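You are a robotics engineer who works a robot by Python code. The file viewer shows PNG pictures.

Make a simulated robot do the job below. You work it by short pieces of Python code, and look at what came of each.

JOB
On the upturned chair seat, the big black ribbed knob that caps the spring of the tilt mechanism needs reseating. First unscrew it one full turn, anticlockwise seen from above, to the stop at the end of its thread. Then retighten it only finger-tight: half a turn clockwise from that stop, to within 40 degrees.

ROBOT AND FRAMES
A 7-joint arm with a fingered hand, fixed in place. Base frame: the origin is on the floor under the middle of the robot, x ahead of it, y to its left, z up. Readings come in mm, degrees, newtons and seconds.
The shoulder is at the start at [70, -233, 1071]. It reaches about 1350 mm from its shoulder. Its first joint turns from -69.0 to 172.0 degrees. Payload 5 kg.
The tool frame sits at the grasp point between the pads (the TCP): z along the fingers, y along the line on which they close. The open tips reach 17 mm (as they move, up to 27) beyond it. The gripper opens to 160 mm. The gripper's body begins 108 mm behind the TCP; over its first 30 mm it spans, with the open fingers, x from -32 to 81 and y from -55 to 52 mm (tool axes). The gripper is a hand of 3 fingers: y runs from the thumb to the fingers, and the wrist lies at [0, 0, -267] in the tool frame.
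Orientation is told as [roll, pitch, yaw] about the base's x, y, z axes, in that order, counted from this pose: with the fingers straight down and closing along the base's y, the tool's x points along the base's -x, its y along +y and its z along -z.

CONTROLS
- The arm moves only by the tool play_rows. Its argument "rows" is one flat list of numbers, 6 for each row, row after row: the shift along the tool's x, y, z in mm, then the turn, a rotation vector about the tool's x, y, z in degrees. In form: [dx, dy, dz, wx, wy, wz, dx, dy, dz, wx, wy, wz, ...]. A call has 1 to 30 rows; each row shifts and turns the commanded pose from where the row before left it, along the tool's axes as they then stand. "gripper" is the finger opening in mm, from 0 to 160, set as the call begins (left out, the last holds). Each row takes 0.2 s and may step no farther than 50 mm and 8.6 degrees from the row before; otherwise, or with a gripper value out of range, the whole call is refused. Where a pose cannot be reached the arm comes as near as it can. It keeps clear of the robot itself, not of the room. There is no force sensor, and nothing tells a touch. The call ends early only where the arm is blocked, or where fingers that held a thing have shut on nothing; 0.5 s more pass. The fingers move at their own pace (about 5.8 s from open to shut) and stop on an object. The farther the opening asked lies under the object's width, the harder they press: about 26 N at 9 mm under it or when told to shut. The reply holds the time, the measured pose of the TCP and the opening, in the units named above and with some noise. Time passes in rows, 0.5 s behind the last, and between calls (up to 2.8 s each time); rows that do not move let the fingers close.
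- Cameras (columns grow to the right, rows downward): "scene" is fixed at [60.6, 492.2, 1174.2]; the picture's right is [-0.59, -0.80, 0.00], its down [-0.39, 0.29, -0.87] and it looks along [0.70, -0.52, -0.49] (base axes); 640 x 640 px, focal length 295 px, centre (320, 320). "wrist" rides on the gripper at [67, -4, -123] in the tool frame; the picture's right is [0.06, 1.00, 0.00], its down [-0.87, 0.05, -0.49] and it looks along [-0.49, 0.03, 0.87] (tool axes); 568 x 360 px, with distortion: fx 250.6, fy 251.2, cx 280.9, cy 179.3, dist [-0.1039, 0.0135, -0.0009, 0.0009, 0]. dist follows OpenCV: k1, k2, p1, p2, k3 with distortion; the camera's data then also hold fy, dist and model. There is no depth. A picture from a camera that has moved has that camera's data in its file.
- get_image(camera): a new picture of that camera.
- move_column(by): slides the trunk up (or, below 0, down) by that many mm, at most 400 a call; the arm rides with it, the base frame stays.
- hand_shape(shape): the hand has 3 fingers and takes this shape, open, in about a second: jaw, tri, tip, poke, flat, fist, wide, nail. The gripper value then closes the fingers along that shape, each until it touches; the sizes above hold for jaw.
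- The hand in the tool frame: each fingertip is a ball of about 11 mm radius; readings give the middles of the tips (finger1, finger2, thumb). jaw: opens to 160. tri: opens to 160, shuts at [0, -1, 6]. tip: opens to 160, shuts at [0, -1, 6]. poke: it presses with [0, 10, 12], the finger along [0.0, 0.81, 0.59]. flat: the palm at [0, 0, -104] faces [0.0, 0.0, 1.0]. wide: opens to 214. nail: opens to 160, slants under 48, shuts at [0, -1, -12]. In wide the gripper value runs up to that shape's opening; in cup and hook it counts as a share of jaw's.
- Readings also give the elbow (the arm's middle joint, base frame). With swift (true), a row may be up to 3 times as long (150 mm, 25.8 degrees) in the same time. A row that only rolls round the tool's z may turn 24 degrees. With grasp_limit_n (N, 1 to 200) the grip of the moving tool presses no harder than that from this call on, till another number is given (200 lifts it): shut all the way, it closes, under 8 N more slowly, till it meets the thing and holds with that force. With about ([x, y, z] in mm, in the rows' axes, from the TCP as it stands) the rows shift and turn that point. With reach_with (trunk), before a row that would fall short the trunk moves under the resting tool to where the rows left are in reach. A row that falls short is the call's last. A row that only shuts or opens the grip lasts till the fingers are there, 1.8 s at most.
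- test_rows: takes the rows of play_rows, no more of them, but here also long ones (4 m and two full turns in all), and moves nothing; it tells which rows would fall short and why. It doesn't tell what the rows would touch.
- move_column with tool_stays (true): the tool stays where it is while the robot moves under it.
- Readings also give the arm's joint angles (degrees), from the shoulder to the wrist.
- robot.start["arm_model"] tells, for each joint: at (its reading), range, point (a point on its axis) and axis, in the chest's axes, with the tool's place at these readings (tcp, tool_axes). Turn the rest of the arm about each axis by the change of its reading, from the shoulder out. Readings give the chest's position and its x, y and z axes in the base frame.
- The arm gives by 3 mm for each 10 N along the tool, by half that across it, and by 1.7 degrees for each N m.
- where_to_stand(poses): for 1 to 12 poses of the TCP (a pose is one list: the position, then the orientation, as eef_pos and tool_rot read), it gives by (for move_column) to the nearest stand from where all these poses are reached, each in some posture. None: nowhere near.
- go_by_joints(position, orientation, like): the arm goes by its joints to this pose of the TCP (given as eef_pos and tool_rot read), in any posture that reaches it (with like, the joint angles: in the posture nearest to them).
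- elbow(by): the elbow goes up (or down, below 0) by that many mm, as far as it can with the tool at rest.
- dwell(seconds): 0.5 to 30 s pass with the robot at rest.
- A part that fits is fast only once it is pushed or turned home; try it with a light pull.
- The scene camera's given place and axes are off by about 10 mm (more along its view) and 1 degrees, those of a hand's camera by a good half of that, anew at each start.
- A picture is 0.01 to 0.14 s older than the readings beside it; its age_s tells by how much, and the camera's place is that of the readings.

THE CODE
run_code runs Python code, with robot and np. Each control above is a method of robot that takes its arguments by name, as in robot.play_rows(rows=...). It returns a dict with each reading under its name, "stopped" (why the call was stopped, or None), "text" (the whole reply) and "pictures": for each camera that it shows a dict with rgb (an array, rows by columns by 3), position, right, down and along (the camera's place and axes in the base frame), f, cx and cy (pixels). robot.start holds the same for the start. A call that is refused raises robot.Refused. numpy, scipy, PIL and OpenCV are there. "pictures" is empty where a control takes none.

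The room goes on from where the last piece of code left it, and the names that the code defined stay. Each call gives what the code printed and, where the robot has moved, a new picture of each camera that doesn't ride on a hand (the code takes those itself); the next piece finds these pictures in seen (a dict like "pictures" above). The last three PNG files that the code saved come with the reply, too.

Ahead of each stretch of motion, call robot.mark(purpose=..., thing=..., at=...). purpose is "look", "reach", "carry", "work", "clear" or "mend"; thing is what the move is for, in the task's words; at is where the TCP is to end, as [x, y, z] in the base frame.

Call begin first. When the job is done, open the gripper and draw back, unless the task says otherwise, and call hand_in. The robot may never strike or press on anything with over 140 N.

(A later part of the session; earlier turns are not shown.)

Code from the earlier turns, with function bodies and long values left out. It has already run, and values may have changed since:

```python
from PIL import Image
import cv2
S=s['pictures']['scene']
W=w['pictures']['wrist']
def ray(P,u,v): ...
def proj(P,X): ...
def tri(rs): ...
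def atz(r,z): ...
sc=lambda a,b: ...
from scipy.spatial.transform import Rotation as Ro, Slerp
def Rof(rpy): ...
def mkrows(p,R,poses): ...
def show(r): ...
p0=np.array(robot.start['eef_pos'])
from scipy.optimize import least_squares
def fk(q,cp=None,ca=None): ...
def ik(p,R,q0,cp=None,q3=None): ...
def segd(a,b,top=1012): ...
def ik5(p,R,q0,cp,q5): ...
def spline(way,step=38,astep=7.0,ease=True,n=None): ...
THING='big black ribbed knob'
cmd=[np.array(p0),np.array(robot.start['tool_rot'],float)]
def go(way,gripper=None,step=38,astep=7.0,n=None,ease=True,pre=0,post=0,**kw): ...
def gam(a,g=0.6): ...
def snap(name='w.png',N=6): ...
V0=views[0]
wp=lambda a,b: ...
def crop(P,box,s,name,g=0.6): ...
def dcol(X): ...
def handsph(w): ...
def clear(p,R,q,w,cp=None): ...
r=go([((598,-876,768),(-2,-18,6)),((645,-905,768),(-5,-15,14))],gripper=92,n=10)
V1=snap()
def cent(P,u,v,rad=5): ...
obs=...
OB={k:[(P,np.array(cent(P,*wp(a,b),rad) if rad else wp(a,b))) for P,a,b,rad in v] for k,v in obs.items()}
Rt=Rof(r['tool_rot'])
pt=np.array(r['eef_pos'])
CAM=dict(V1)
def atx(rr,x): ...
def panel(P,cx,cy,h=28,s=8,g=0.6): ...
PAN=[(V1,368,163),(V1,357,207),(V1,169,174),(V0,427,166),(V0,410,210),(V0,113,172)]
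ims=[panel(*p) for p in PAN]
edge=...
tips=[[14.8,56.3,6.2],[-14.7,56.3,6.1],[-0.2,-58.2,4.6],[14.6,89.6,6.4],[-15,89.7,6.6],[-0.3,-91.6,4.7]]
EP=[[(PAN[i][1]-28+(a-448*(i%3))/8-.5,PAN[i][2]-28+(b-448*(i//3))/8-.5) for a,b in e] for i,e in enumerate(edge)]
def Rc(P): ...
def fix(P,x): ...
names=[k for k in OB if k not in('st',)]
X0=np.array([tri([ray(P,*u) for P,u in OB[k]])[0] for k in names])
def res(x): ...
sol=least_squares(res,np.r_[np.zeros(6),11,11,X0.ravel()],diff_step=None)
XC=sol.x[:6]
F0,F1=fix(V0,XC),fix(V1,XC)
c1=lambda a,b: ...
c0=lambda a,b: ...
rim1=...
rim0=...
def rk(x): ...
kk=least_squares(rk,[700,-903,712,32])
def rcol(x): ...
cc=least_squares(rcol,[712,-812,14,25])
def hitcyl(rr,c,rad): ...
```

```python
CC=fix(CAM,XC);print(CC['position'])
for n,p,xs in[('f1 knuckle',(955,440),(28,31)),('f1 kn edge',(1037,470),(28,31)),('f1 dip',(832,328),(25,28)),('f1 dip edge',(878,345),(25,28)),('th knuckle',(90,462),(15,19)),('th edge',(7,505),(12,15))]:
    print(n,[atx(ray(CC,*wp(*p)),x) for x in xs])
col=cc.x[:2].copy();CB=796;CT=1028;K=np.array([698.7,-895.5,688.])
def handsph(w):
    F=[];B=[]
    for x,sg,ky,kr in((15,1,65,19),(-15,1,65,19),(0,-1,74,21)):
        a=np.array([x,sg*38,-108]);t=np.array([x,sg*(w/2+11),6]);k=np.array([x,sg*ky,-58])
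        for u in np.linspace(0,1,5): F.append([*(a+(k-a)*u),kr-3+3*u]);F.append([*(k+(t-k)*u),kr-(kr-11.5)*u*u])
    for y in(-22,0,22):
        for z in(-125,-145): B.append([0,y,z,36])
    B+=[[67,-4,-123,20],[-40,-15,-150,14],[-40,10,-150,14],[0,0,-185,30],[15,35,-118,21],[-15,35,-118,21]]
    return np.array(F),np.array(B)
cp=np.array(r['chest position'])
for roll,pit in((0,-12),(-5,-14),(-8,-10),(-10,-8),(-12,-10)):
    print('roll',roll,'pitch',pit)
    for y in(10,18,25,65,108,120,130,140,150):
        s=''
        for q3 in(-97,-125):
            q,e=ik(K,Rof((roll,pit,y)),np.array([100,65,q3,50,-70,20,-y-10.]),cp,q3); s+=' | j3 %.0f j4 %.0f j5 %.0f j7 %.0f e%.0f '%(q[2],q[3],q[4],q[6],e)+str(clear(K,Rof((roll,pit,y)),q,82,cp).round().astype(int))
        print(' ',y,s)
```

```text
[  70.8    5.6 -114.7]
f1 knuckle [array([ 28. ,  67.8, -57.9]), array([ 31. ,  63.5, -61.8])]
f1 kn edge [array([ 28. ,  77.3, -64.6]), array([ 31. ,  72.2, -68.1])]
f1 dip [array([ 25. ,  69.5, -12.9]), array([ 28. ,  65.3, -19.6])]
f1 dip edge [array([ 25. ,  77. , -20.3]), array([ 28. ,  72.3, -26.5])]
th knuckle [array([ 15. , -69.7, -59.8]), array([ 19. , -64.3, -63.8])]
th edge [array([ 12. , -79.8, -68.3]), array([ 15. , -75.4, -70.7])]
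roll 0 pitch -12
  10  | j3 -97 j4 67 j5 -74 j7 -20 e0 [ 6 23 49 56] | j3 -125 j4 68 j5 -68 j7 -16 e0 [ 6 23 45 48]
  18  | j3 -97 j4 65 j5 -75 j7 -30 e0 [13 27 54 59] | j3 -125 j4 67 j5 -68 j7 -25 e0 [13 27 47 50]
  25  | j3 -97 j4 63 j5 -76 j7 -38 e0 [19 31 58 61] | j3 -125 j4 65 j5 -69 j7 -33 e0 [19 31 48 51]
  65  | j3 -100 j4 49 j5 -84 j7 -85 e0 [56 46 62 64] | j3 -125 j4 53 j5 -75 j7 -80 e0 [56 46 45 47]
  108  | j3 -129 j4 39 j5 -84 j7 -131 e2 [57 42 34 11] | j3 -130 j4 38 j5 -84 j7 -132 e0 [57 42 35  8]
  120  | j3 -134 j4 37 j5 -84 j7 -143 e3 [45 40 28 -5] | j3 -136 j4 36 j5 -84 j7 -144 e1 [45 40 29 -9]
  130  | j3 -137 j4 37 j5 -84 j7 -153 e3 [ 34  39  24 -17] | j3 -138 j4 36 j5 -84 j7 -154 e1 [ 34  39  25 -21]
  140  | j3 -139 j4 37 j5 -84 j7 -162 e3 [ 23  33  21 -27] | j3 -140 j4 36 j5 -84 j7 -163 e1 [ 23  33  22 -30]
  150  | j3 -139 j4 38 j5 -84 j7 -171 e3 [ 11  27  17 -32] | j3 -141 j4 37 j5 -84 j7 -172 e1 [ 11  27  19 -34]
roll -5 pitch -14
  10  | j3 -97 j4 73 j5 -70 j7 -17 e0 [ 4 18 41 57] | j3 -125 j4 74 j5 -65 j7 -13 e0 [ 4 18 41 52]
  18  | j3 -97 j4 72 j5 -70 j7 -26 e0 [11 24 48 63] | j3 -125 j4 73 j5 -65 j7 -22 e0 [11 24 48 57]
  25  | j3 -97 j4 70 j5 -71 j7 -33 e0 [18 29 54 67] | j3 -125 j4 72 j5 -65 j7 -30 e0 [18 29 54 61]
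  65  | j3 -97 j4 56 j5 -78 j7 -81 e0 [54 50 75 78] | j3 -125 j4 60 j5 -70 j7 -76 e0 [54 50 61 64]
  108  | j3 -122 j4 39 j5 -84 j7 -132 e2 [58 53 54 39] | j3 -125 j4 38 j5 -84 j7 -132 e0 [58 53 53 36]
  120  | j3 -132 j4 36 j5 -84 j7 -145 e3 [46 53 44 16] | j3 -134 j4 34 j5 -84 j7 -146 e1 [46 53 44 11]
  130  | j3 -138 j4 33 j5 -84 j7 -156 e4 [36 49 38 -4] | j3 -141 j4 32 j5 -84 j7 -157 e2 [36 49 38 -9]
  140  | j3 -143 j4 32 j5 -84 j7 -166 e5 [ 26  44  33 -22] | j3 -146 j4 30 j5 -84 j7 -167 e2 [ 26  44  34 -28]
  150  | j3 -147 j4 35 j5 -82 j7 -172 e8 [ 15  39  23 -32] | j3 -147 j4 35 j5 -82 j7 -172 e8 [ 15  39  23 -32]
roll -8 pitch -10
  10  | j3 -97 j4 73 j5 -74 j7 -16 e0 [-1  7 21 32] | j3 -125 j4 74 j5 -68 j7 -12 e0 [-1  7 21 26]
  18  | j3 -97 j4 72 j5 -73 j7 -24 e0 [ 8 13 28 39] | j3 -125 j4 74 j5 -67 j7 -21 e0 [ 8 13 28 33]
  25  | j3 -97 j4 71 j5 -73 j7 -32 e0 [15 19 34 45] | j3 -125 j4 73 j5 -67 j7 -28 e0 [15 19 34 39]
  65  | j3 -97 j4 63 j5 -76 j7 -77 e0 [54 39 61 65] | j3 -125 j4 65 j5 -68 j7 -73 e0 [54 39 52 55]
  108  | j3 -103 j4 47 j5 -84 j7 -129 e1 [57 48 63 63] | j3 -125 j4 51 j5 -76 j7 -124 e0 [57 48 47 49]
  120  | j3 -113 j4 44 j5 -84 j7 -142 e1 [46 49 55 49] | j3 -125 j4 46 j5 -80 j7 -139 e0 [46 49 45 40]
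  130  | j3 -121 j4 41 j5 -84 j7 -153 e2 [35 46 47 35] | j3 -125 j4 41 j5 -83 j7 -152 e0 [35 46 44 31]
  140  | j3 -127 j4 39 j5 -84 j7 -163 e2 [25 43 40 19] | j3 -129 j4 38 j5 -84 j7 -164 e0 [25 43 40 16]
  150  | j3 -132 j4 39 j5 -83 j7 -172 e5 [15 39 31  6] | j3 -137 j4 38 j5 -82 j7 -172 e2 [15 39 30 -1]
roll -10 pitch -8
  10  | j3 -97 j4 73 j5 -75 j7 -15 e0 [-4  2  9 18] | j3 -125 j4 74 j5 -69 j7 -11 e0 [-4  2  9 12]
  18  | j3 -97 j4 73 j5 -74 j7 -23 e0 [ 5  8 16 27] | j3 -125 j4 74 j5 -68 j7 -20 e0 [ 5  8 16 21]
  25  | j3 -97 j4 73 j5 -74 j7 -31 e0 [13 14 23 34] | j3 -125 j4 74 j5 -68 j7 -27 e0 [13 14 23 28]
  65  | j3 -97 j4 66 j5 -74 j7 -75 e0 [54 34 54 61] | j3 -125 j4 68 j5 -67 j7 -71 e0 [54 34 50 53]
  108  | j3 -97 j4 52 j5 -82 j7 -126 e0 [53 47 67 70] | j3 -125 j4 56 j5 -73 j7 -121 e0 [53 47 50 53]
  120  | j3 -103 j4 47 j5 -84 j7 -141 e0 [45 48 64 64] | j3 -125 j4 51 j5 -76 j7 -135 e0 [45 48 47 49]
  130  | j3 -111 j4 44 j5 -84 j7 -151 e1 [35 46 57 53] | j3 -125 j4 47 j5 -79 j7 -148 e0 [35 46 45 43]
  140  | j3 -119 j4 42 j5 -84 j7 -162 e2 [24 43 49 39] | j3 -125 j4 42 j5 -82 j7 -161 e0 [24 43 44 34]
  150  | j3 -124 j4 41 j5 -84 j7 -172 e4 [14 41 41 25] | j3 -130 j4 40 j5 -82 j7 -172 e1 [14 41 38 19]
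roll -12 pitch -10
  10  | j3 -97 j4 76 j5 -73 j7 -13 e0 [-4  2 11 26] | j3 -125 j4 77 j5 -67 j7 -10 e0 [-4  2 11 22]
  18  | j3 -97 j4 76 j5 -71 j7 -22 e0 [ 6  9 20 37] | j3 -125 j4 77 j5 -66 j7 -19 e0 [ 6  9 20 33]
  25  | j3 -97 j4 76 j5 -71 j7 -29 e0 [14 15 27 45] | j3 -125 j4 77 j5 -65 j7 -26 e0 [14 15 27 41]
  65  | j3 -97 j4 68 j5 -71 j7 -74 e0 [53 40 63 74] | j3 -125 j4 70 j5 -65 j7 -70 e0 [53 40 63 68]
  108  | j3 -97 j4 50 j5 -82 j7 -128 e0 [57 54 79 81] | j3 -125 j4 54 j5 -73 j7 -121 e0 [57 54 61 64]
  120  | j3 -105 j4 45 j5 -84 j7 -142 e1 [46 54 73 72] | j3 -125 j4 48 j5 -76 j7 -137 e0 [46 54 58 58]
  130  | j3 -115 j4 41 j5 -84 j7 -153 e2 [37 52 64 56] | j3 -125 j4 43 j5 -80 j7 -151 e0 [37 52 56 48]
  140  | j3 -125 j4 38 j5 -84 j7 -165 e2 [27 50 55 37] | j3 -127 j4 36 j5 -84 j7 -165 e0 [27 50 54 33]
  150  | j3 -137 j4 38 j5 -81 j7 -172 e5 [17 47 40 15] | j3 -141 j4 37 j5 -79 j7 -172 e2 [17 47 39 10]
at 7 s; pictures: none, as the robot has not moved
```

```python
A=np.array([698.7,-895.5,682.]);OFF=np.array([0,-1.3,5.5]);RL,PI=-7,-13
def gp(y,dz=0): return (A+[0,0,dz]-Rof((RL,PI,y))@OFF,(RL,PI,y))
def dknob(X): return np.hypot(np.maximum(np.linalg.norm(X[:,:2]-A[:2],axis=1)-33.3,0),np.maximum(X[:,2]-706,0))
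way=[((676,-903,726),(-6.3,-13.7,21)),gp(25)]
q=np.array(r['joint angles']);mins=[]
for p,R in spline([tuple(cmd)]+way,n=8):
    q,e=ik(p,R,q,cp);F,_=handsph(86);c=clear(p,R,q,88,cp);dk=(dknob(F[:,:3]@R.T+p)-F[:,3]).min();print(p,c,round(dk,1));mins.append([c.min(),dk])
mins=np.min(mins,0)
if mins[0]>13 and mins[1]>6:
    robot.mark(purpose='reach',thing=THING,at=[float(v) for v in gp(25)[0]])
    r=go(way,gripper=86,n=7)
    V2=snap()
    crop(V2,(190,70,350,230),6,'w2.png')
    Image.fromarray(robot.get_image(camera='scene')['pictures']['scene']['rgb']).crop((420,160,580,320)).resize((960,960),Image.BICUBIC).save('s.png')
```

```text
[ 649.4 -905.   762.5] [ 42.6  65.7  91.4 132.5] 47.9
[ 658.  -904.9  751.5] [ 37.9  59.2  84.1 119.9] 35.9
[ 666.3 -904.5  740.4] [ 34.5  53.   76.9 107.7] 24.6
[ 674.1 -903.4  729.1] [30.8 46.9 70.1 95.9] 14.9
[ 681.2 -901.5  717.4] [29.5 40.9 63.4 84.8] 9.4
[ 687.6 -898.9  705.4] [25.2 34.9 56.8 74.6] 9.5
[ 693.8 -895.8  693.3] [19.5 28.8 50.2 65.2] 7.6
[ 696.8 -894.2  687.2] [16.7 25.8 46.9 61. ] 6.7
clock: 9.5
eef_pos: [695.3, -893.0, 690.5]
tool_rot: [-7.0, -13.0, 25.0]
grip_width: 84.8
shape: jaw
fingertips: [[15.4, 52.6, 6.2], [-15.1, 52.3, 5.7], [-0.3, -54.4, 5.1]]
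joint angles: [96.8, 81.8, -101.7, 74.7, -70.5, 2.7, -30.8]
elbow: [186.9, -781.5, 1079.0]
joints allow a turn about the tool's z of: [200.0, -140.0]
trunk travel left (down, up): [-461.0, 479.0]
chest position: [2.9, -7.9, 1072.6]
chest axes: [[1.0, 0.0001, -0.0029], [-0.0001, 1.0, 0.007], [0.0029, -0.007, 1.0]]
at 10 s; pictures: scene, w.png, w2.png, s.png
```

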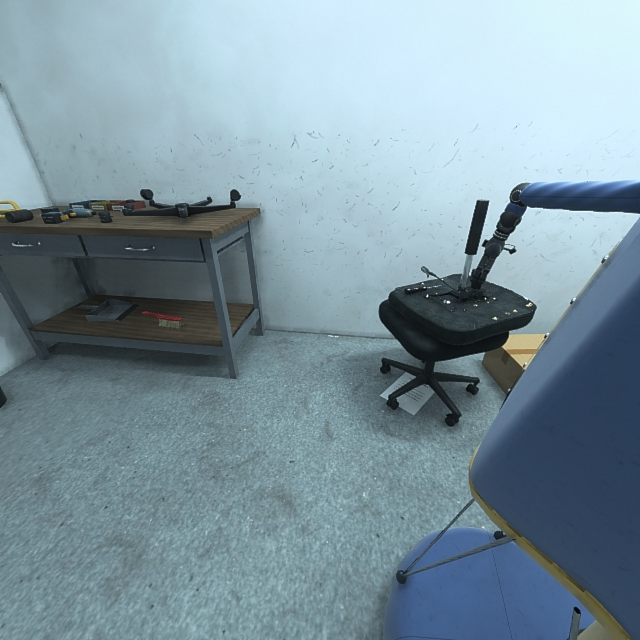

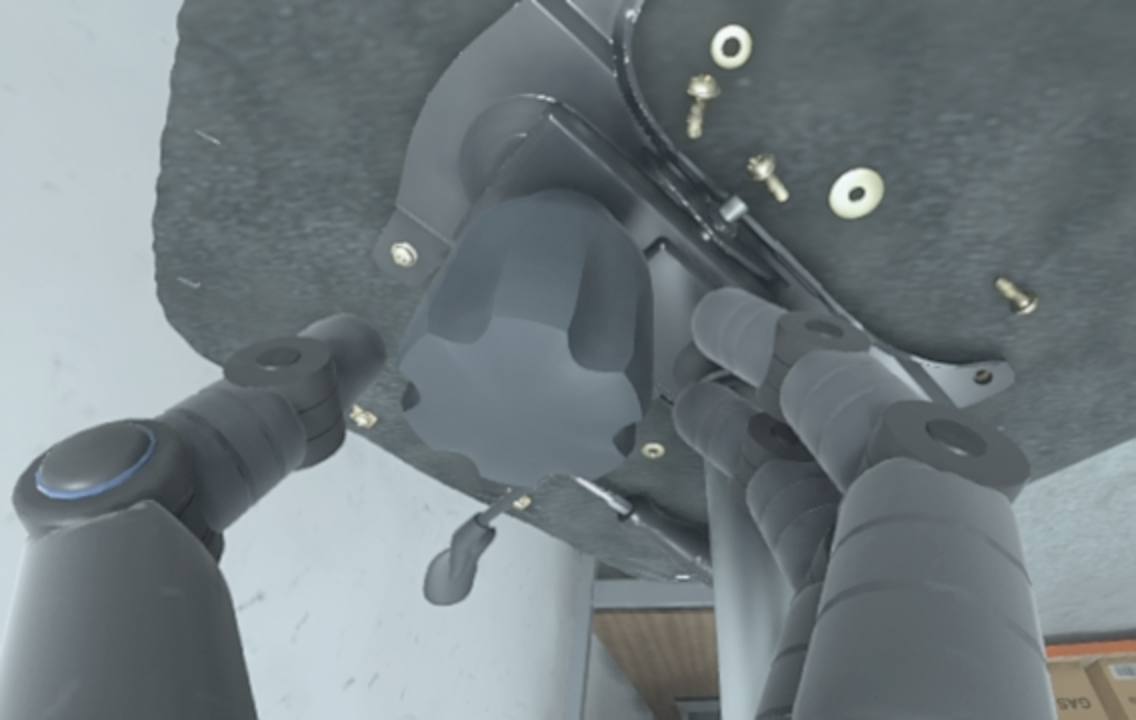

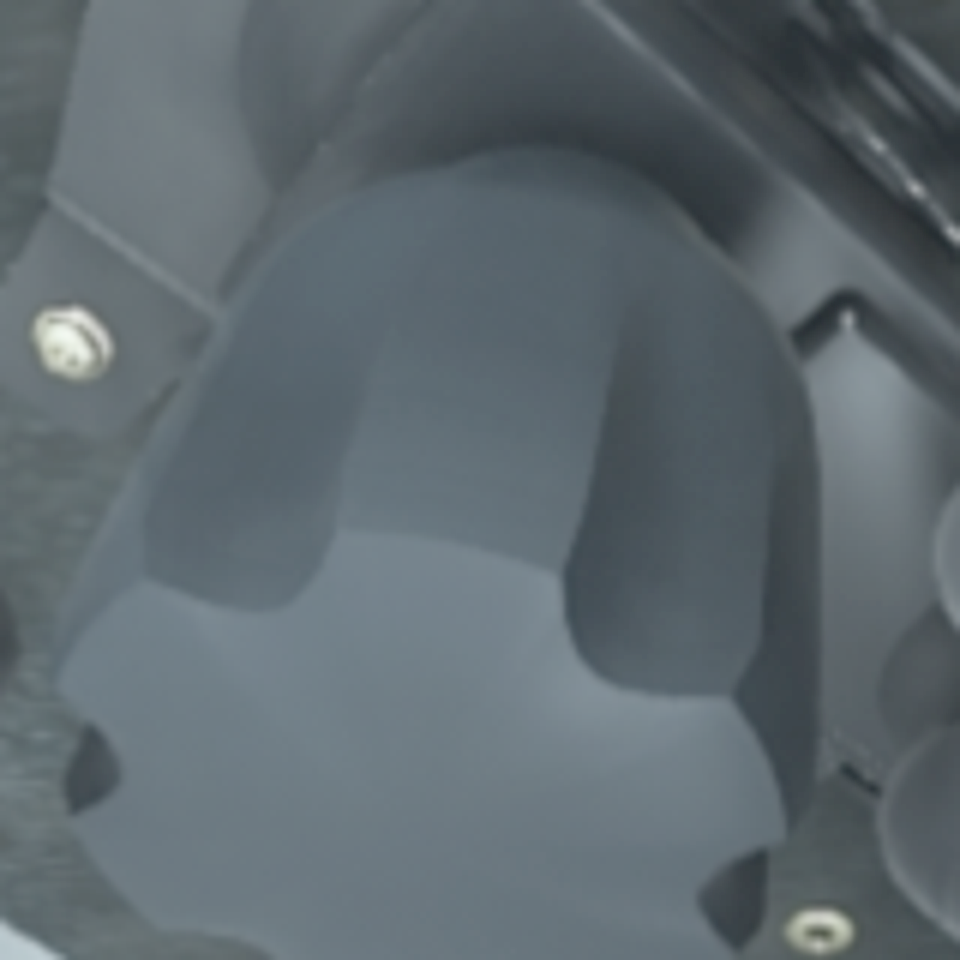

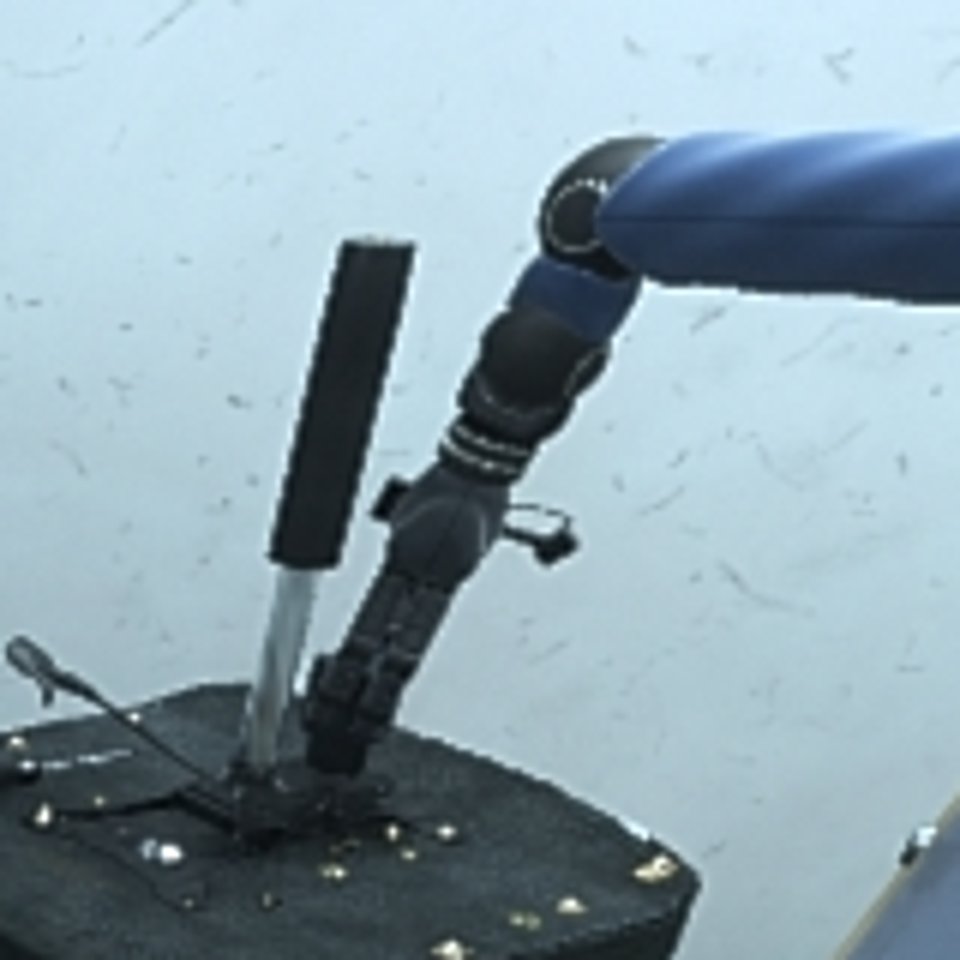

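```python
F2=fix(V2,XC);c2=lambda a,b:(190+a/6-.5,70+b/6-.5)
rim2=[c2(*p) for p in[(337,530),(562,574),(733,696),(785,842),(742,955)]]+[wp(590,481),wp(540,487),wp(480,474)]+[c2(*p) for p in[(158,928),(70,815),(58,690),(145,578)]]
def rk3(x):
    e=[]
    for P,rim in((F2,rim2),(F1,rim1),(F0,rim0)):
        for u in rim: e.append(np.linalg.norm(atz(ray(P,*u),x[2])[:2]-x[:2])-x[3])
    return e
k3=least_squares(rk3,kk.x);print(k3.x,k3.fun)
for z in(703,705,707):
    X=np.array([atz(ray(F2,*u),z)[:2] for u in rim2]);f=least_squares(lambda x:np.linalg.norm(X-x[:2],axis=1)-x[2],[698,-895,31]);d=X-f.x[:2]
    print(z,f.x,np.degrees(np.arctan2(d[:,1],d[:,0])))
MNT=np.array([67,-4,-123.])
for P in (V0,V1,V2): print(P['position']-Rof(P['cmd'][1])@MNT-P['cmd'][0],P['age_s'])
for i in range(4):
    P=robot.get_image(camera='wrist')['pictures']['wrist'];print(P['position']-Rof(cmd[1])@MNT-cmd[0],cent(P,365,23,13),cent(V2,365,23,13))
```

```text
[ 697.7 -895.2  705.4   30.8] [-0.1  0.5  0.8  0.2  0.1  0.  -0.6 -1.3 -0.5 -0.9 -1.  -0.5  0.1  0.3 -0.1 -0.5 -0.7 -0.7 -0.7  0.9  1.1  0.9  0.6  0.1 -0.7 -0.9  0.5  0.4  0.1  1.3 -0.5  0.4  1.3 -0.  -0.1  0.1]
703 [ 699.9 -894.1   31.5] [-147.2 -176.9  153.2  122.8   93.8   64.9   35.8    2.   -27.6  -57.   -86.3 -116.5]
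705 [ 697.6 -894.6   30.7] [-147.2 -176.9  153.2  122.8   93.8   64.9   35.8    2.   -27.6  -57.   -86.3 -116.5]
707 [ 695.2 -895.2   29.9] [-147.2 -176.9  153.2  122.8   93.8   64.9   35.8    2.   -27.6  -57.   -86.3 -116.5]
[ 2.4 -0.4  0.6] 0.019
[-0.1  0.5  2.6] 0.017
[ 1.2 -0.   3.2] 0.046
[ 1.2 -0.   3.2] (np.float64(365.15109821040835), np.float64(22.621237400863933)) (np.float64(365.1422472169072), np.float64(22.61606726202089))
[ 1.2 -0.   3.2] (np.float64(365.14395453830775), np.float64(22.618876485254148)) (np.float64(365.1422472169072), np.float64(22.61606726202089))
[ 1.2 -0.   3.2] (np.float64(365.1435981373047), np.float64(22.619668956613957)) (np.float64(365.1422472169072), np.float64(22.61606726202089))
[ 1.2 -0.   3.2] (np.float64(365.1430611273543), np.float64(22.618480995444347)) (np.float64(365.1422472169072), np.float64(22.61606726202089))
at 10 s; pictures: none, as the robot has not moved
```

```python
from scipy.ndimage import map_coordinates,gaussian_filter
from scipy.optimize import minimize
KC=np.array([697.7,-895.0,705.3])
print('groove r',[round(float(np.linalg.norm(atz(ray(F2,*c2(*p)),705.3)[:2]-KC[:2])),1) for p in[(608,682),(270,608),(122,770),(697,903)]])
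TH=np.arange(0,360,2.)
def outl(ph,dr):
    a=(TH+30)%60-30;g=np.clip((30-np.abs(a))/15,0,1);rr=30.8-5.0*(1-g**2)
    X=np.c_[rr*np.cos(np.radians(TH+ph)),rr*np.sin(np.radians(TH+ph))];T=np.roll(X,-1,0)-np.roll(X,1,0);N=np.c_[T[:,1],-T[:,0]];N/=np.linalg.norm(N,axis=1)[:,None]
    return np.c_[X+dr*N,np.zeros(len(X))]
def phase(P,name=None):
    F=fix(P,XC);g=gaussian_filter(np.log(P['rgb'].astype(float).mean(2)+5),0.6)
    def sco(x):
        c=KC+[x[1],x[2],x[3]];v=[map_coordinates(g,proj(F,outl(x[0],d)+c)[:,::-1].T,order=1) for d in(-.7,.7)]
        return -np.mean(np.tanh(np.abs(v[0]-v[1])/0.15))
    best=sorted([(sco(x),x) for x in[(ph,dx,dy,0) for ph in range(0,60,4) for dx in(-4,-2,0,2,4) for dy in(-4,-2,0,2,4)]])[:5]
    o=min([minimize(sco,b[1],method='Nelder-Mead',options=dict(initial_simplex=np.array(b[1])+np.r_[np.zeros((1,4)),np.diag([2,1,1,1.5])],xatol=.05,fatol=1e-4)) for b in best],key=lambda o:o.fun)
    x=o.x
    if name:
        box=(150,80,390,260);s=5;im=gam(Image.fromarray(P['rgb']).crop(box).resize((1200,900),Image.BICUBIC)).copy()
        for u in proj(F,outl(x[0],0)+KC+x[1:])[::2]: cv2.circle(im,(int((u[0]+.5-box[0])*s),int((u[1]+.5-box[1])*s)),1,(255,255,0),-1)
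        Image.fromarray(im).save(name)
    return round(x[0]%60,1),KC+x[1:],round(-o.fun,2)
FE={}
for k,(a,b,rad,z) in {'w1':(731,46,13,579),'w2':(856,192,17,578),'w3':(653,451,8,580),'sD':(402,254,10,583),'tn2':(362,415,9,582)}.items(): FE[k]=(atz(ray(F2,*cent(V2,*wp(a,b),rad)),z),rad)
FE['sC']=(np.array([614.1,-926,581.7]),12)
def seat(P):
    F=fix(P,XC);out={}
    for k,(X,rad) in FE.items():
        u=proj(F,X)[0]
        if 10<u[0]<558 and 10<u[1]<350:
            with np.errstate(all='ignore'):
                try: c=cent(P,*u,rad+2)
                except Exception: continue
            if np.isfinite(c[0]) and P['rgb'][max(int(c[1])-6,0):int(c[1])+7,max(int(c[0])-6,0):int(c[0])+7,0].max()>190: out[k]=(atz(ray(F,*c),X[2])-X)[:2]
    return out
print('before',phase(V2),seat(V2))
def turn(y1,gripper=None,dz=None,pre=0,post=0,astep=8.3,dA=(0,0,0),**kw):
    global A
    y0=cmd[1][2];n=int(np.ceil(abs(y1-y0)/astep))+1;w=np.ones(n);w[0]=w[-1]=.5;s=np.cumsum(w)/w.sum()
    ps=[(gp(y0+(y1-y0)*u)[0]+np.array(dA)*u,Rof((RL,PI,y0+(y1-y0)*u))) for u in s]
    rows=[0.]*6*pre+mkrows(cmd[0],Rof(cmd[1]),ps)+[0.]*6*post
    t=robot.test_rows(rows=rows)
    if 'every row is in reach' not in t['text']: raise RuntimeError(t['text'])
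    if gripper is not None: kw['gripper']=gripper
    r=robot.play_rows(rows=rows,**kw);A=A+np.array(dA);cmd[0]=ps[-1][0];cmd[1]=np.array([RL,PI,y1],float);brief(r);return r
def brief(r):
    print(r['clock'],r['stopped'],'pos',r['eef_pos'],'err',np.array(r['eef_pos'])-cmd[0],'rot',r['tool_rot'],'w',r['grip_width'],r['fingertips'],'q',r['joint angles'],'clear',clear(np.array(r['eef_pos']),Rof(r['tool_rot']),np.array(r['joint angles']),r['grip_width'],np.array(r['chest position'])).round())
def grip(w,**kw):
    r=robot.play_rows(rows=[0.]*6,gripper=w,**kw);brief(r);return r
robot.mark(purpose='work',thing=THING,at=[float(v) for v in gp(120)[0]])
r=grip(50,grasp_limit_n=22);print(r['text'])
P=snap();print('gripped',phase(P,'w2.png'),seat(P))
r=turn(45)
P=snap();print('turned',phase(P,'w3.png'),seat(P))
```

```text
groove r [24.8, 24.4, 24.1, 24.8]
before (np.float64(18.3), array([ 698.9, -894.3,  704.2]), np.float64(0.81)) {'w1': array([-0., -0.]), 'w2': array([ 0., -0.]), 'sD': array([0., 0.]), 'tn2': array([13.4,  0.5])}
10.8 None pos [697.6, -893.5, 690.4] err [0.8 0.7 3.2] rot [-6.9, -13.0, 25.0] w 57.9 [[14.6, 38.6, 6.4], [-15.2, 36.8, 6.6], [-0.9, -40.9, 3.4]] q [96.8, 81.7, -101.7, 74.4, -70.5, 2.7, -30.9] clear [18. 25. 46. 66.]
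clock: 10.8
eef_pos: [697.6, -893.5, 690.4]
tool_rot: [-6.9, -13.0, 25.0]
grip_width: 57.9
shape: jaw
fingertips: [[14.6, 38.6, 6.4], [-15.2, 36.8, 6.6], [-0.9, -40.9, 3.4]]
joint angles: [96.8, 81.7, -101.7, 74.4, -70.5, 2.7, -30.9]
elbow: [190.2, -785.4, 1080.9]
joints allow a turn about the tool's z of: [200.0, -140.0]
trunk travel left (down, up): [-461.0, 479.0]
chest position: [3.1, -8.3, 1072.5]
chest axes: [[1.0, 0.0, -0.0031], [0.0, 1.0, 0.0074], [0.0031, -0.0074, 1.0]]
gripped (np.float64(18.1), array([ 698.1, -893.8,  704.6]), np.float64(0.81)) {'w1': array([-0.7,  0.6]), 'w2': array([-0.7,  0.7]), 'sD': array([-0.3,  0.2])}
12.0 None pos [696.9, -895.3, 689.7] err [ 0.4 -0.3  2.5] rot [-6.9, -13.0, 44.6] w 57.4 [[15.1, 39.8, 6.2], [-15.1, 36.5, 5.8], [-0.7, -39.9, 3.6]] q [96.5, 80.4, -101.7, 69.6, -71.8, 9.1, -53.2] clear [37. 38. 62. 75.]
turned (np.float64(37.0), array([ 698. , -892.3,  704.3]), np.float64(0.81)) {'w1': array([-0.7,  2. ]), 'w2': array([-0.8,  2.2]), 'sD': array([-0.3,  2.1]), 'tn2': array([1.9, 0.3])}
at 12 s; pictures: scene, w2.png, w.png, w3.png
```

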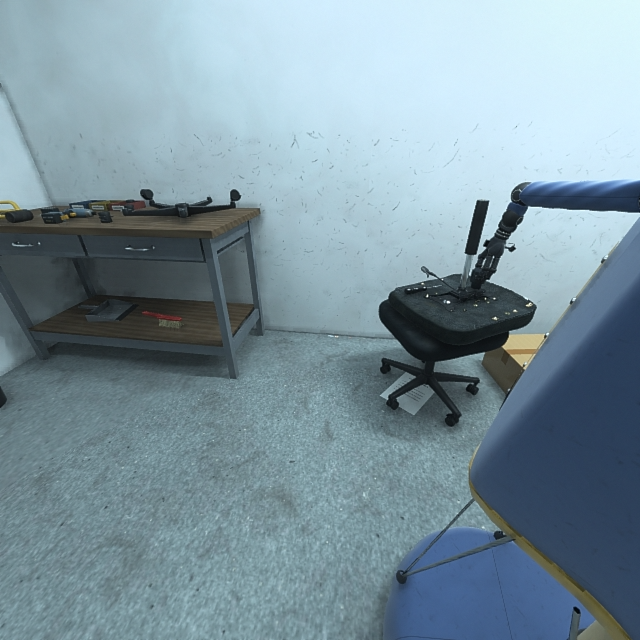

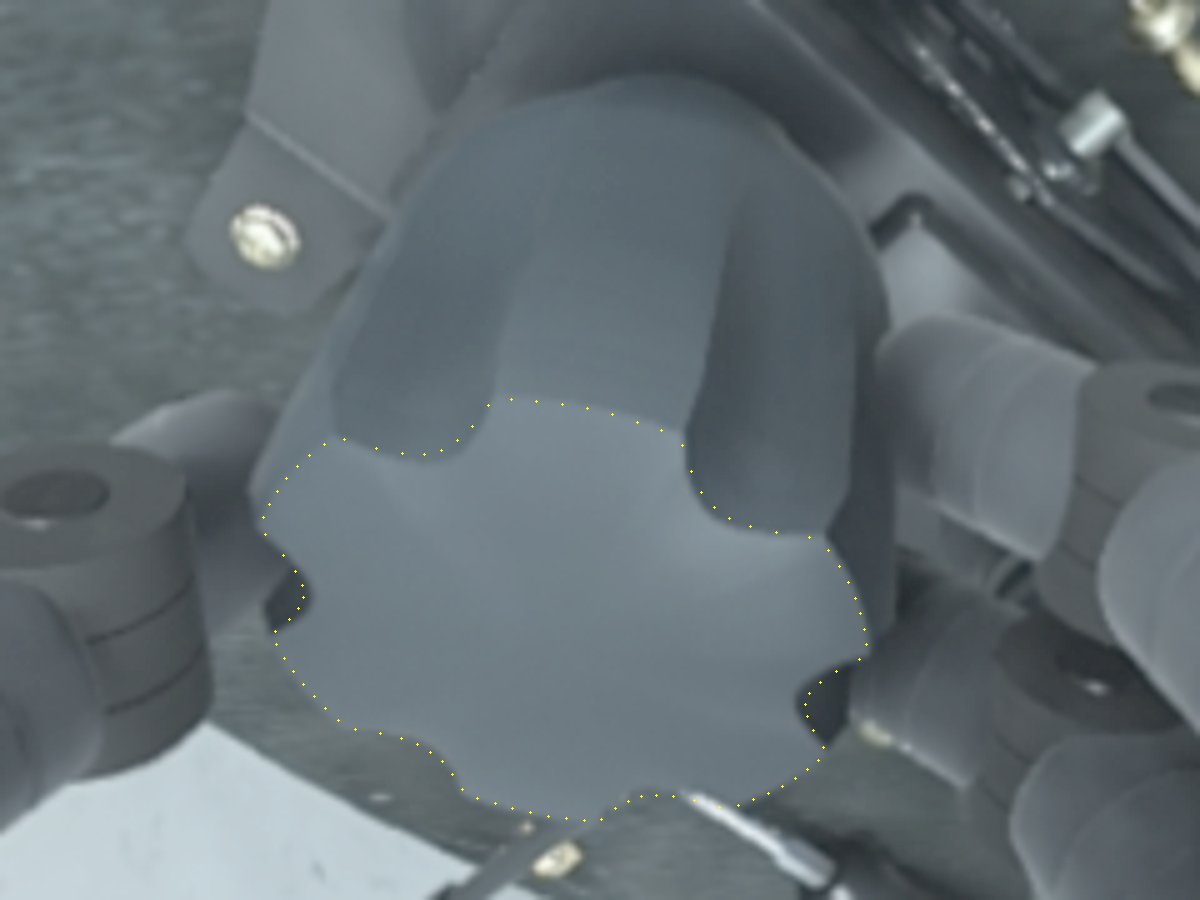

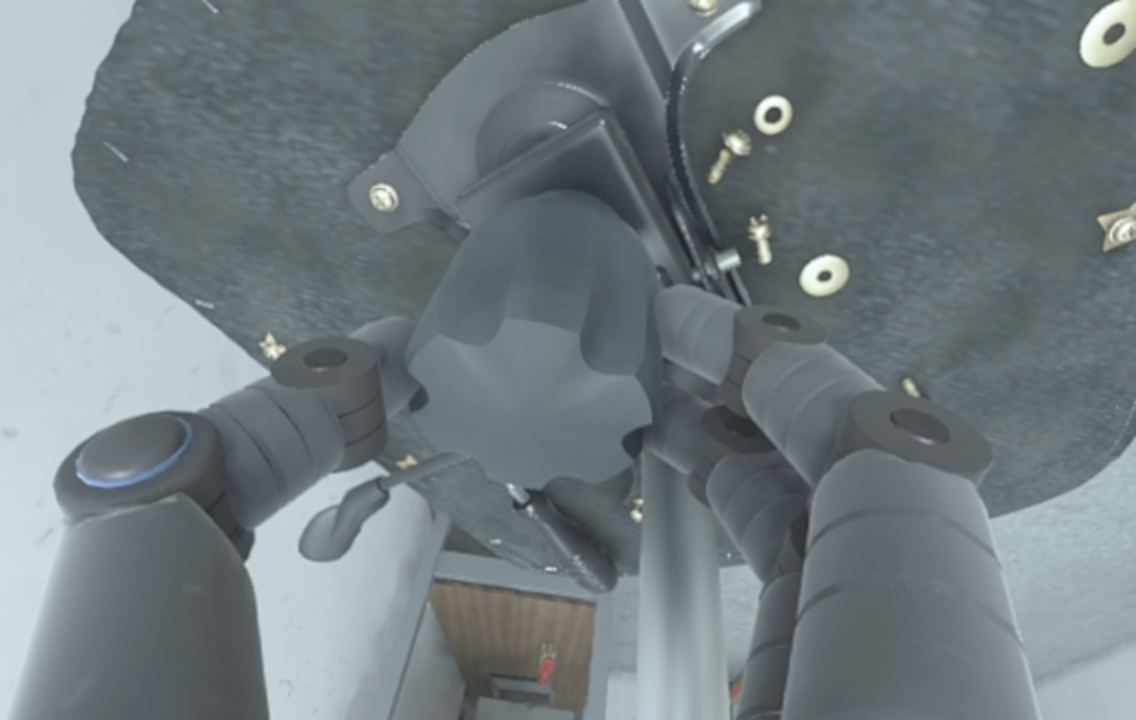

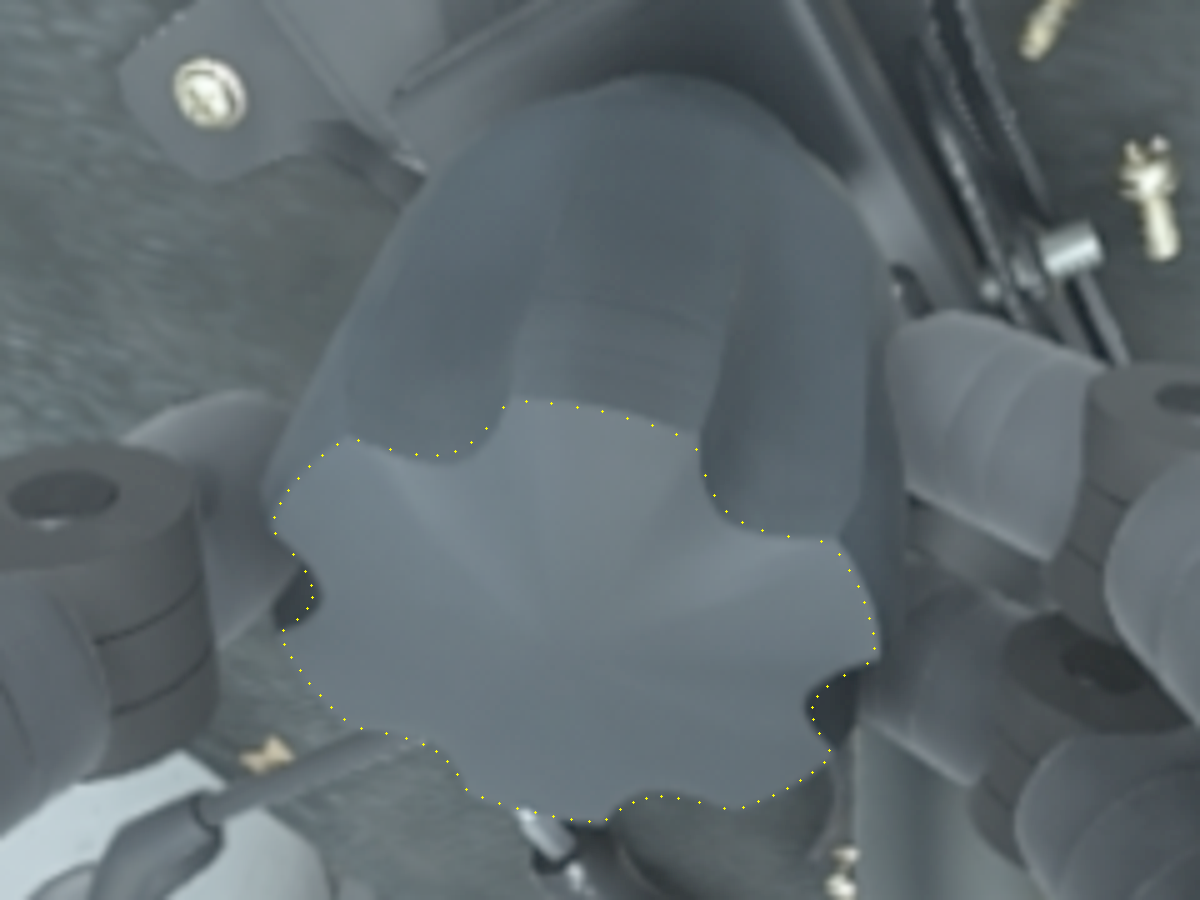

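```python
def scn(): Image.fromarray(robot.get_image(camera='scene')['pictures']['scene']['rgb']).crop((420,160,580,320)).resize((800,800),Image.BICUBIC).save('s.png')
r=turn(118)
P=snap();print('turned',phase(P),seat(P));scn()
```

```text
14.4 None pos [701.2, -896.2, 689.9] err [3.7 1.3 2.7] rot [-7.1, -13.0, 118.1] w 57.4 [[14.9, 39.1, 5.7], [-15.1, 36.5, 5.8], [0.0, -41.3, 5.0]] q [105.2, 62.2, -130.5, 42.4, -81.9, 38.2, -139.4] clear [51. 54. 48. 37.]
turned (np.float64(50.8), array([ 700.2, -896.4,  703.9]), np.float64(0.7)) {'w3': array([-0.6,  5.4]), 'sC': array([ 4.7, -1.8])}
at 14 s; pictures: scene, w.png, s.png
```

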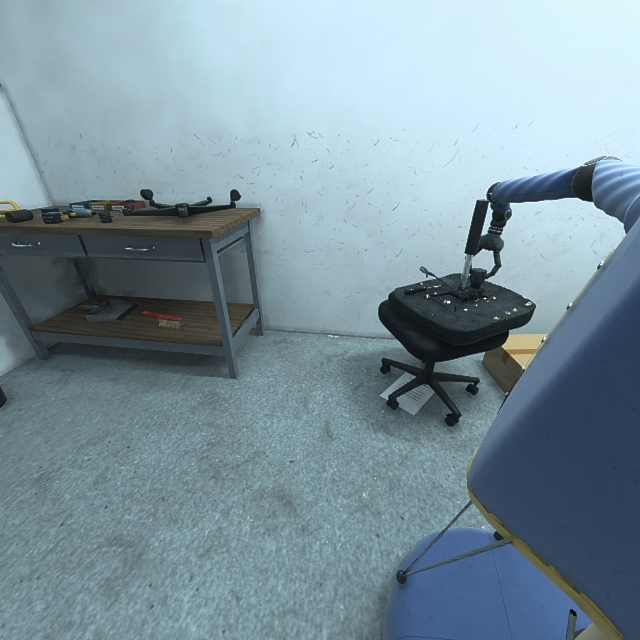

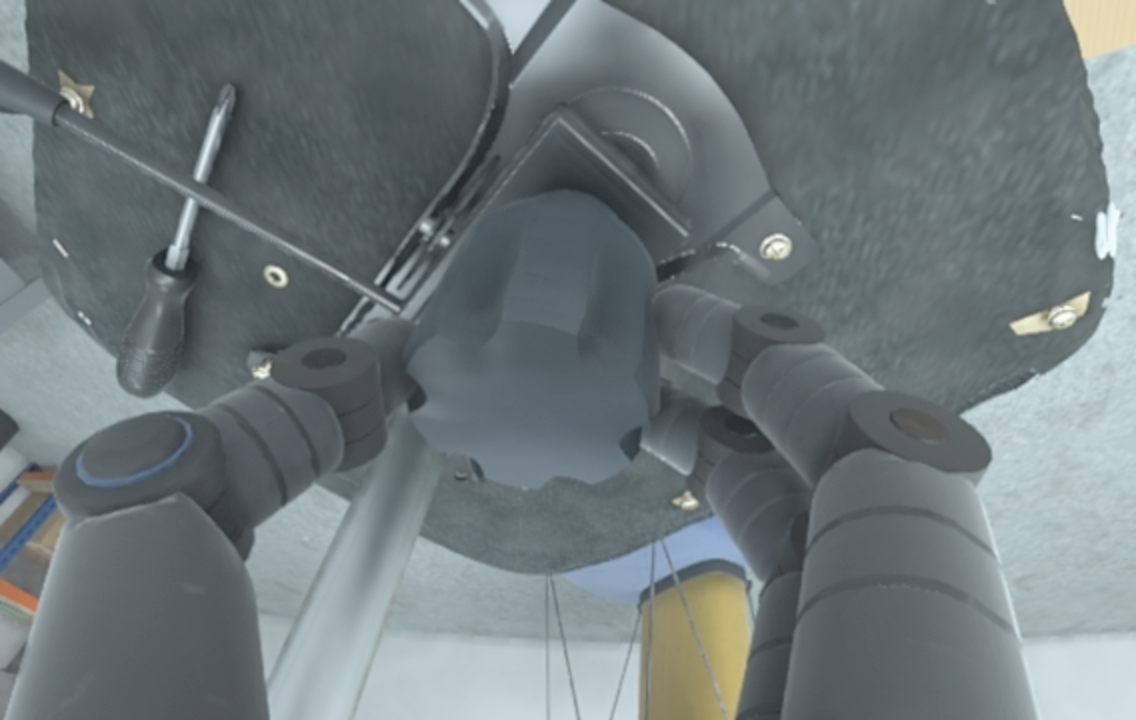

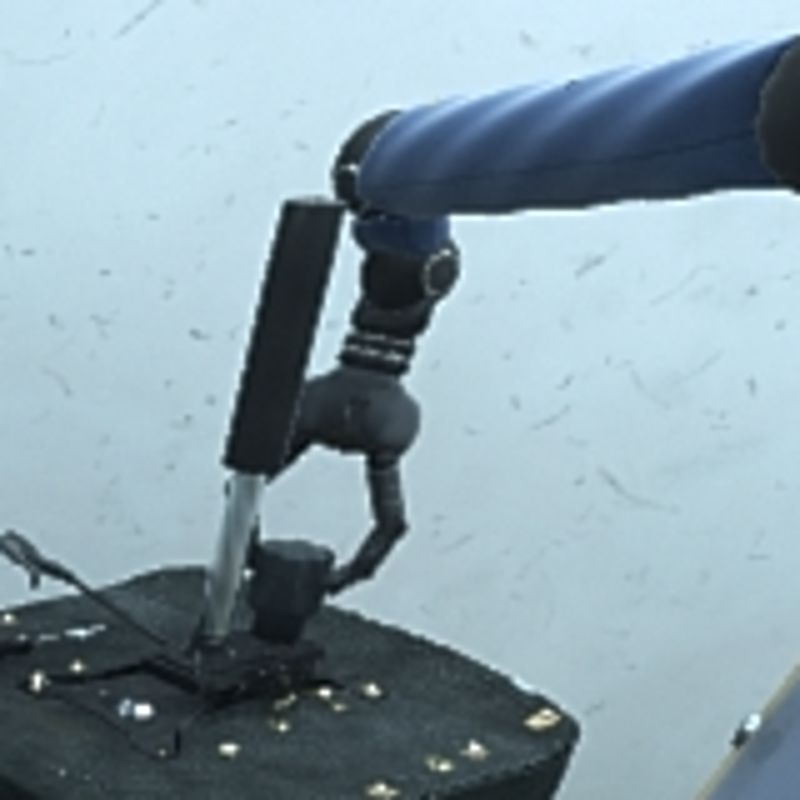

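```python
def sceneshift():
    I=np.mean([robot.get_image(camera='scene')['pictures']['scene']['rgb'] for _ in range(4)],0).mean(2).astype('float32');I0=S['rgb'].mean(2).astype('float32');out={}
    for n,(x0,y0,x1,y1) in {'lever':(414,260,436,278),'seatL':(384,280,412,300),'seatR':(515,292,538,322),'nuts':(488,305,520,324),'stool':(374,305,400,345),'base':(376,355,410,412),'coltop':(468,194,484,222),'bench':(200,180,265,260)}.items():
        M=np.array([[1,0,x0],[0,1,y0]],'float32')
        try: _,M=cv2.findTransformECC(I0[y0:y1,x0:x1].copy(),I,M,cv2.MOTION_TRANSLATION,(3,100,1e-6),None,1);out[n]=(round(float(M[0,2]-x0),2),round(float(M[1,2]-y0),2))
        except Exception as e: out[n]=None
    return out
print(sceneshift());print(r['text'])
```

```text
{'lever': (-1.12, 0.06), 'seatL': (-0.06, 0.21), 'seatR': (-0.75, -0.97), 'nuts': (0.58, -0.59), 'stool': (-0.46, -0.16), 'base': (0.01, -0.01), 'coltop': (-0.11, -0.23), 'bench': (0.01, 0.0)}
clock: 14.4
eef_pos: [701.2, -896.2, 689.9]
tool_rot: [-7.1, -13.0, 118.1]
grip_width: 57.4
shape: jaw
fingertips: [[14.9, 39.1, 5.7], [-15.1, 36.5, 5.8], [0.0, -41.3, 5.0]]
joint angles: [105.2, 62.2, -130.5, 42.4, -81.9, 38.2, -139.4]
elbow: [355.1, -716.8, 1118.5]
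joints allow a turn about the tool's z of: [310.0, -40.0]
trunk travel left (down, up): [-461.0, 479.0]
chest position: [3.7, -7.1, 1065.3]
chest axes: [[1.0, 0.0001, -0.0038], [-0.0001, 1.0, 0.0064], [0.0038, -0.0064, 1.0]]
at 14 s; pictures: none, as the robot has not moved
```

```python
FE.pop('tn2')
def seatrot(P):
    o=seat(P)
    if len(o)<2: return None,o
    X=np.array([FE[k][0][:2] for k in o]);D=np.array(list(o.values()));X=X-X.mean(0);D0=D-D.mean(0)
    return round(float(np.degrees((X[:,0]*D0[:,1]-X[:,1]*D0[:,0]).sum()/(X**2).sum())),1),o
def look(tag,name='w.png',ov=None):
    P=snap(name);ph=phase(P,ov);sr=seatrot(P);print(tag,'phase',ph,'seat',sr);return ph,sr
def at(y): return [float(v) for v in gp(y)[0]]
robot.mark(purpose='reach',thing=THING,at=at(25))
r=turn(25,gripper=82,pre=3)
ph,sr=look('back','w2.png')
if np.linalg.norm(ph[1][:2]-[699,-894.5])<4:
    robot.mark(purpose='work',thing=THING,at=at(118))
    r=grip(50);look('gripped','w2.png')
    r=turn(118);look('stroke2');print(sceneshift())
```

```text
18.8 None pos [697.6, -894.3, 688.7] err [ 0.8 -0.1  1.5] rot [-7.0, -12.8, 25.0] w 81.4 [[14.3, 51.0, 6.1], [-15.9, 51.0, 5.3], [0.2, -55.0, 4.5]] q [103.7, 81.2, -109.6, 74.4, -69.9, 3.8, -30.2] clear [17. 25. 46. 61.]
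back phase (np.float64(50.0), array([ 703.4, -894.7,  705.5]), np.float64(0.74)) seat (1.9, {'w1': array([ 4. , -2.7]), 'w2': array([ 1.5, -1.8]), 'w3': array([1.4, 4.5]), 'sD': array([7.6, 1.8])})
at 19 s; pictures: scene, w2.png
```

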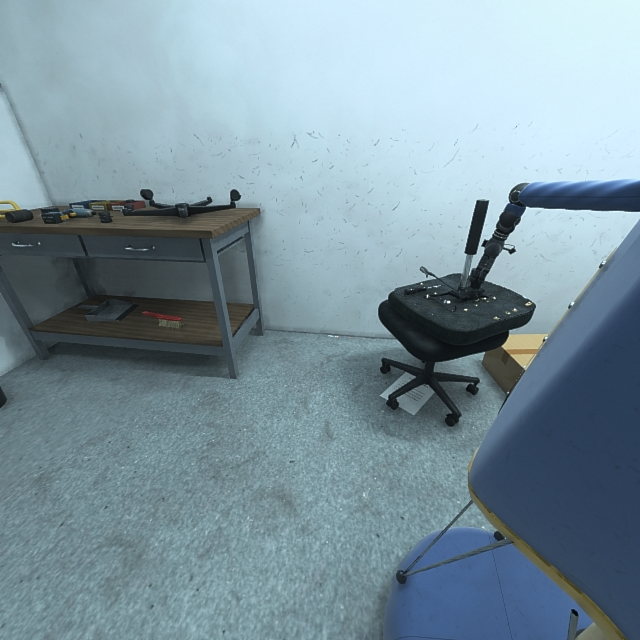

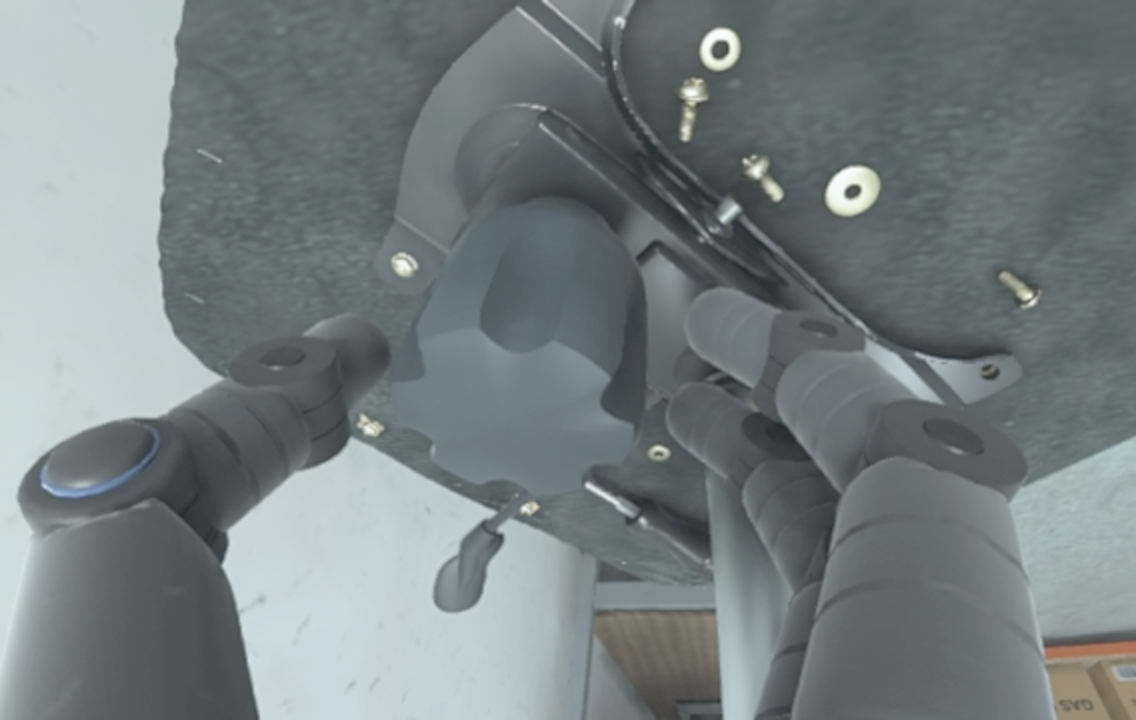

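```python
def gp(y,dz=0):
    u=(y-25)/93;return (A+np.array([3.8,-.3,0])*(1-u)+np.array([-1,0,0])*u+[0,0,dz]-Rof((RL,PI,y))@OFF,(RL,PI,y))
KC=np.array([701.5,-895,705.3])
def grip(w,**kw):
    p=gp(cmd[1][2])[0];R=Rof(cmd[1])
    rows=(mkrows(cmd[0],R,[(p,R)])+[0.]*18) if np.linalg.norm(p-cmd[0])>.5 else [0.]*6
    r=robot.play_rows(rows=rows,gripper=w,**kw);cmd[0]=p;brief(r);return r
A=A+[0,0,1]
robot.mark(purpose='work',thing=THING,at=at(118))
r=grip(50);look('gripped','w2.png')
r=turn(118);look('stroke2');print(sceneshift())
```

```text
19.8 None pos [703.8, -895.6, 689.7] err [ 3.2 -1.1  1.5] rot [-6.9, -12.9, 25.1] w 57.8 [[14.8, 39.1, 6.3], [-14.7, 35.3, 4.6], [0.1, -40.9, 5.4]] q [103.6, 80.7, -109.5, 73.6, -69.9, 4.2, -30.6] clear [14. 22. 43. 59.]
gripped phase (np.float64(50.3), array([ 703.4, -895.3,  705.2]), np.float64(0.76)) seat (1.7, {'w1': array([ 3.8, -3.1]), 'w2': array([ 1.5, -2.2]), 'sD': array([6.8, 1. ])})
22.8 None pos [700.6, -896.6, 691.7] err [4.1 0.9 3.5] rot [-7.1, -13.1, 118.1] w 56.5 [[14.8, 39.1, 6.3], [-15.2, 34.7, 5.3], [-0.2, -41.7, 5.2]] q [104.6, 62.6, -128.2, 42.0, -83.3, 36.7, -140.4] clear [51. 55. 51. 40.]
stroke2 phase (np.float64(21.2), array([ 699.8, -897.6,  706.3]), np.float64(0.59)) seat (2.0, {'w3': array([-1.2,  6.2]), 'sC': array([ 3.3, -1.6])})
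{'lever': (-1.21, 0.04), 'seatL': (-0.06, 0.19), 'seatR': (-0.81, -1.0), 'nuts': (0.55, -0.63), 'stool': (-0.45, -0.17), 'base': (0.01, -0.02), 'coltop': (-0.12, -0.24), 'bench': (0.01, 0.0)}
at 23 s; pictures: scene, w2.png, w.png
```

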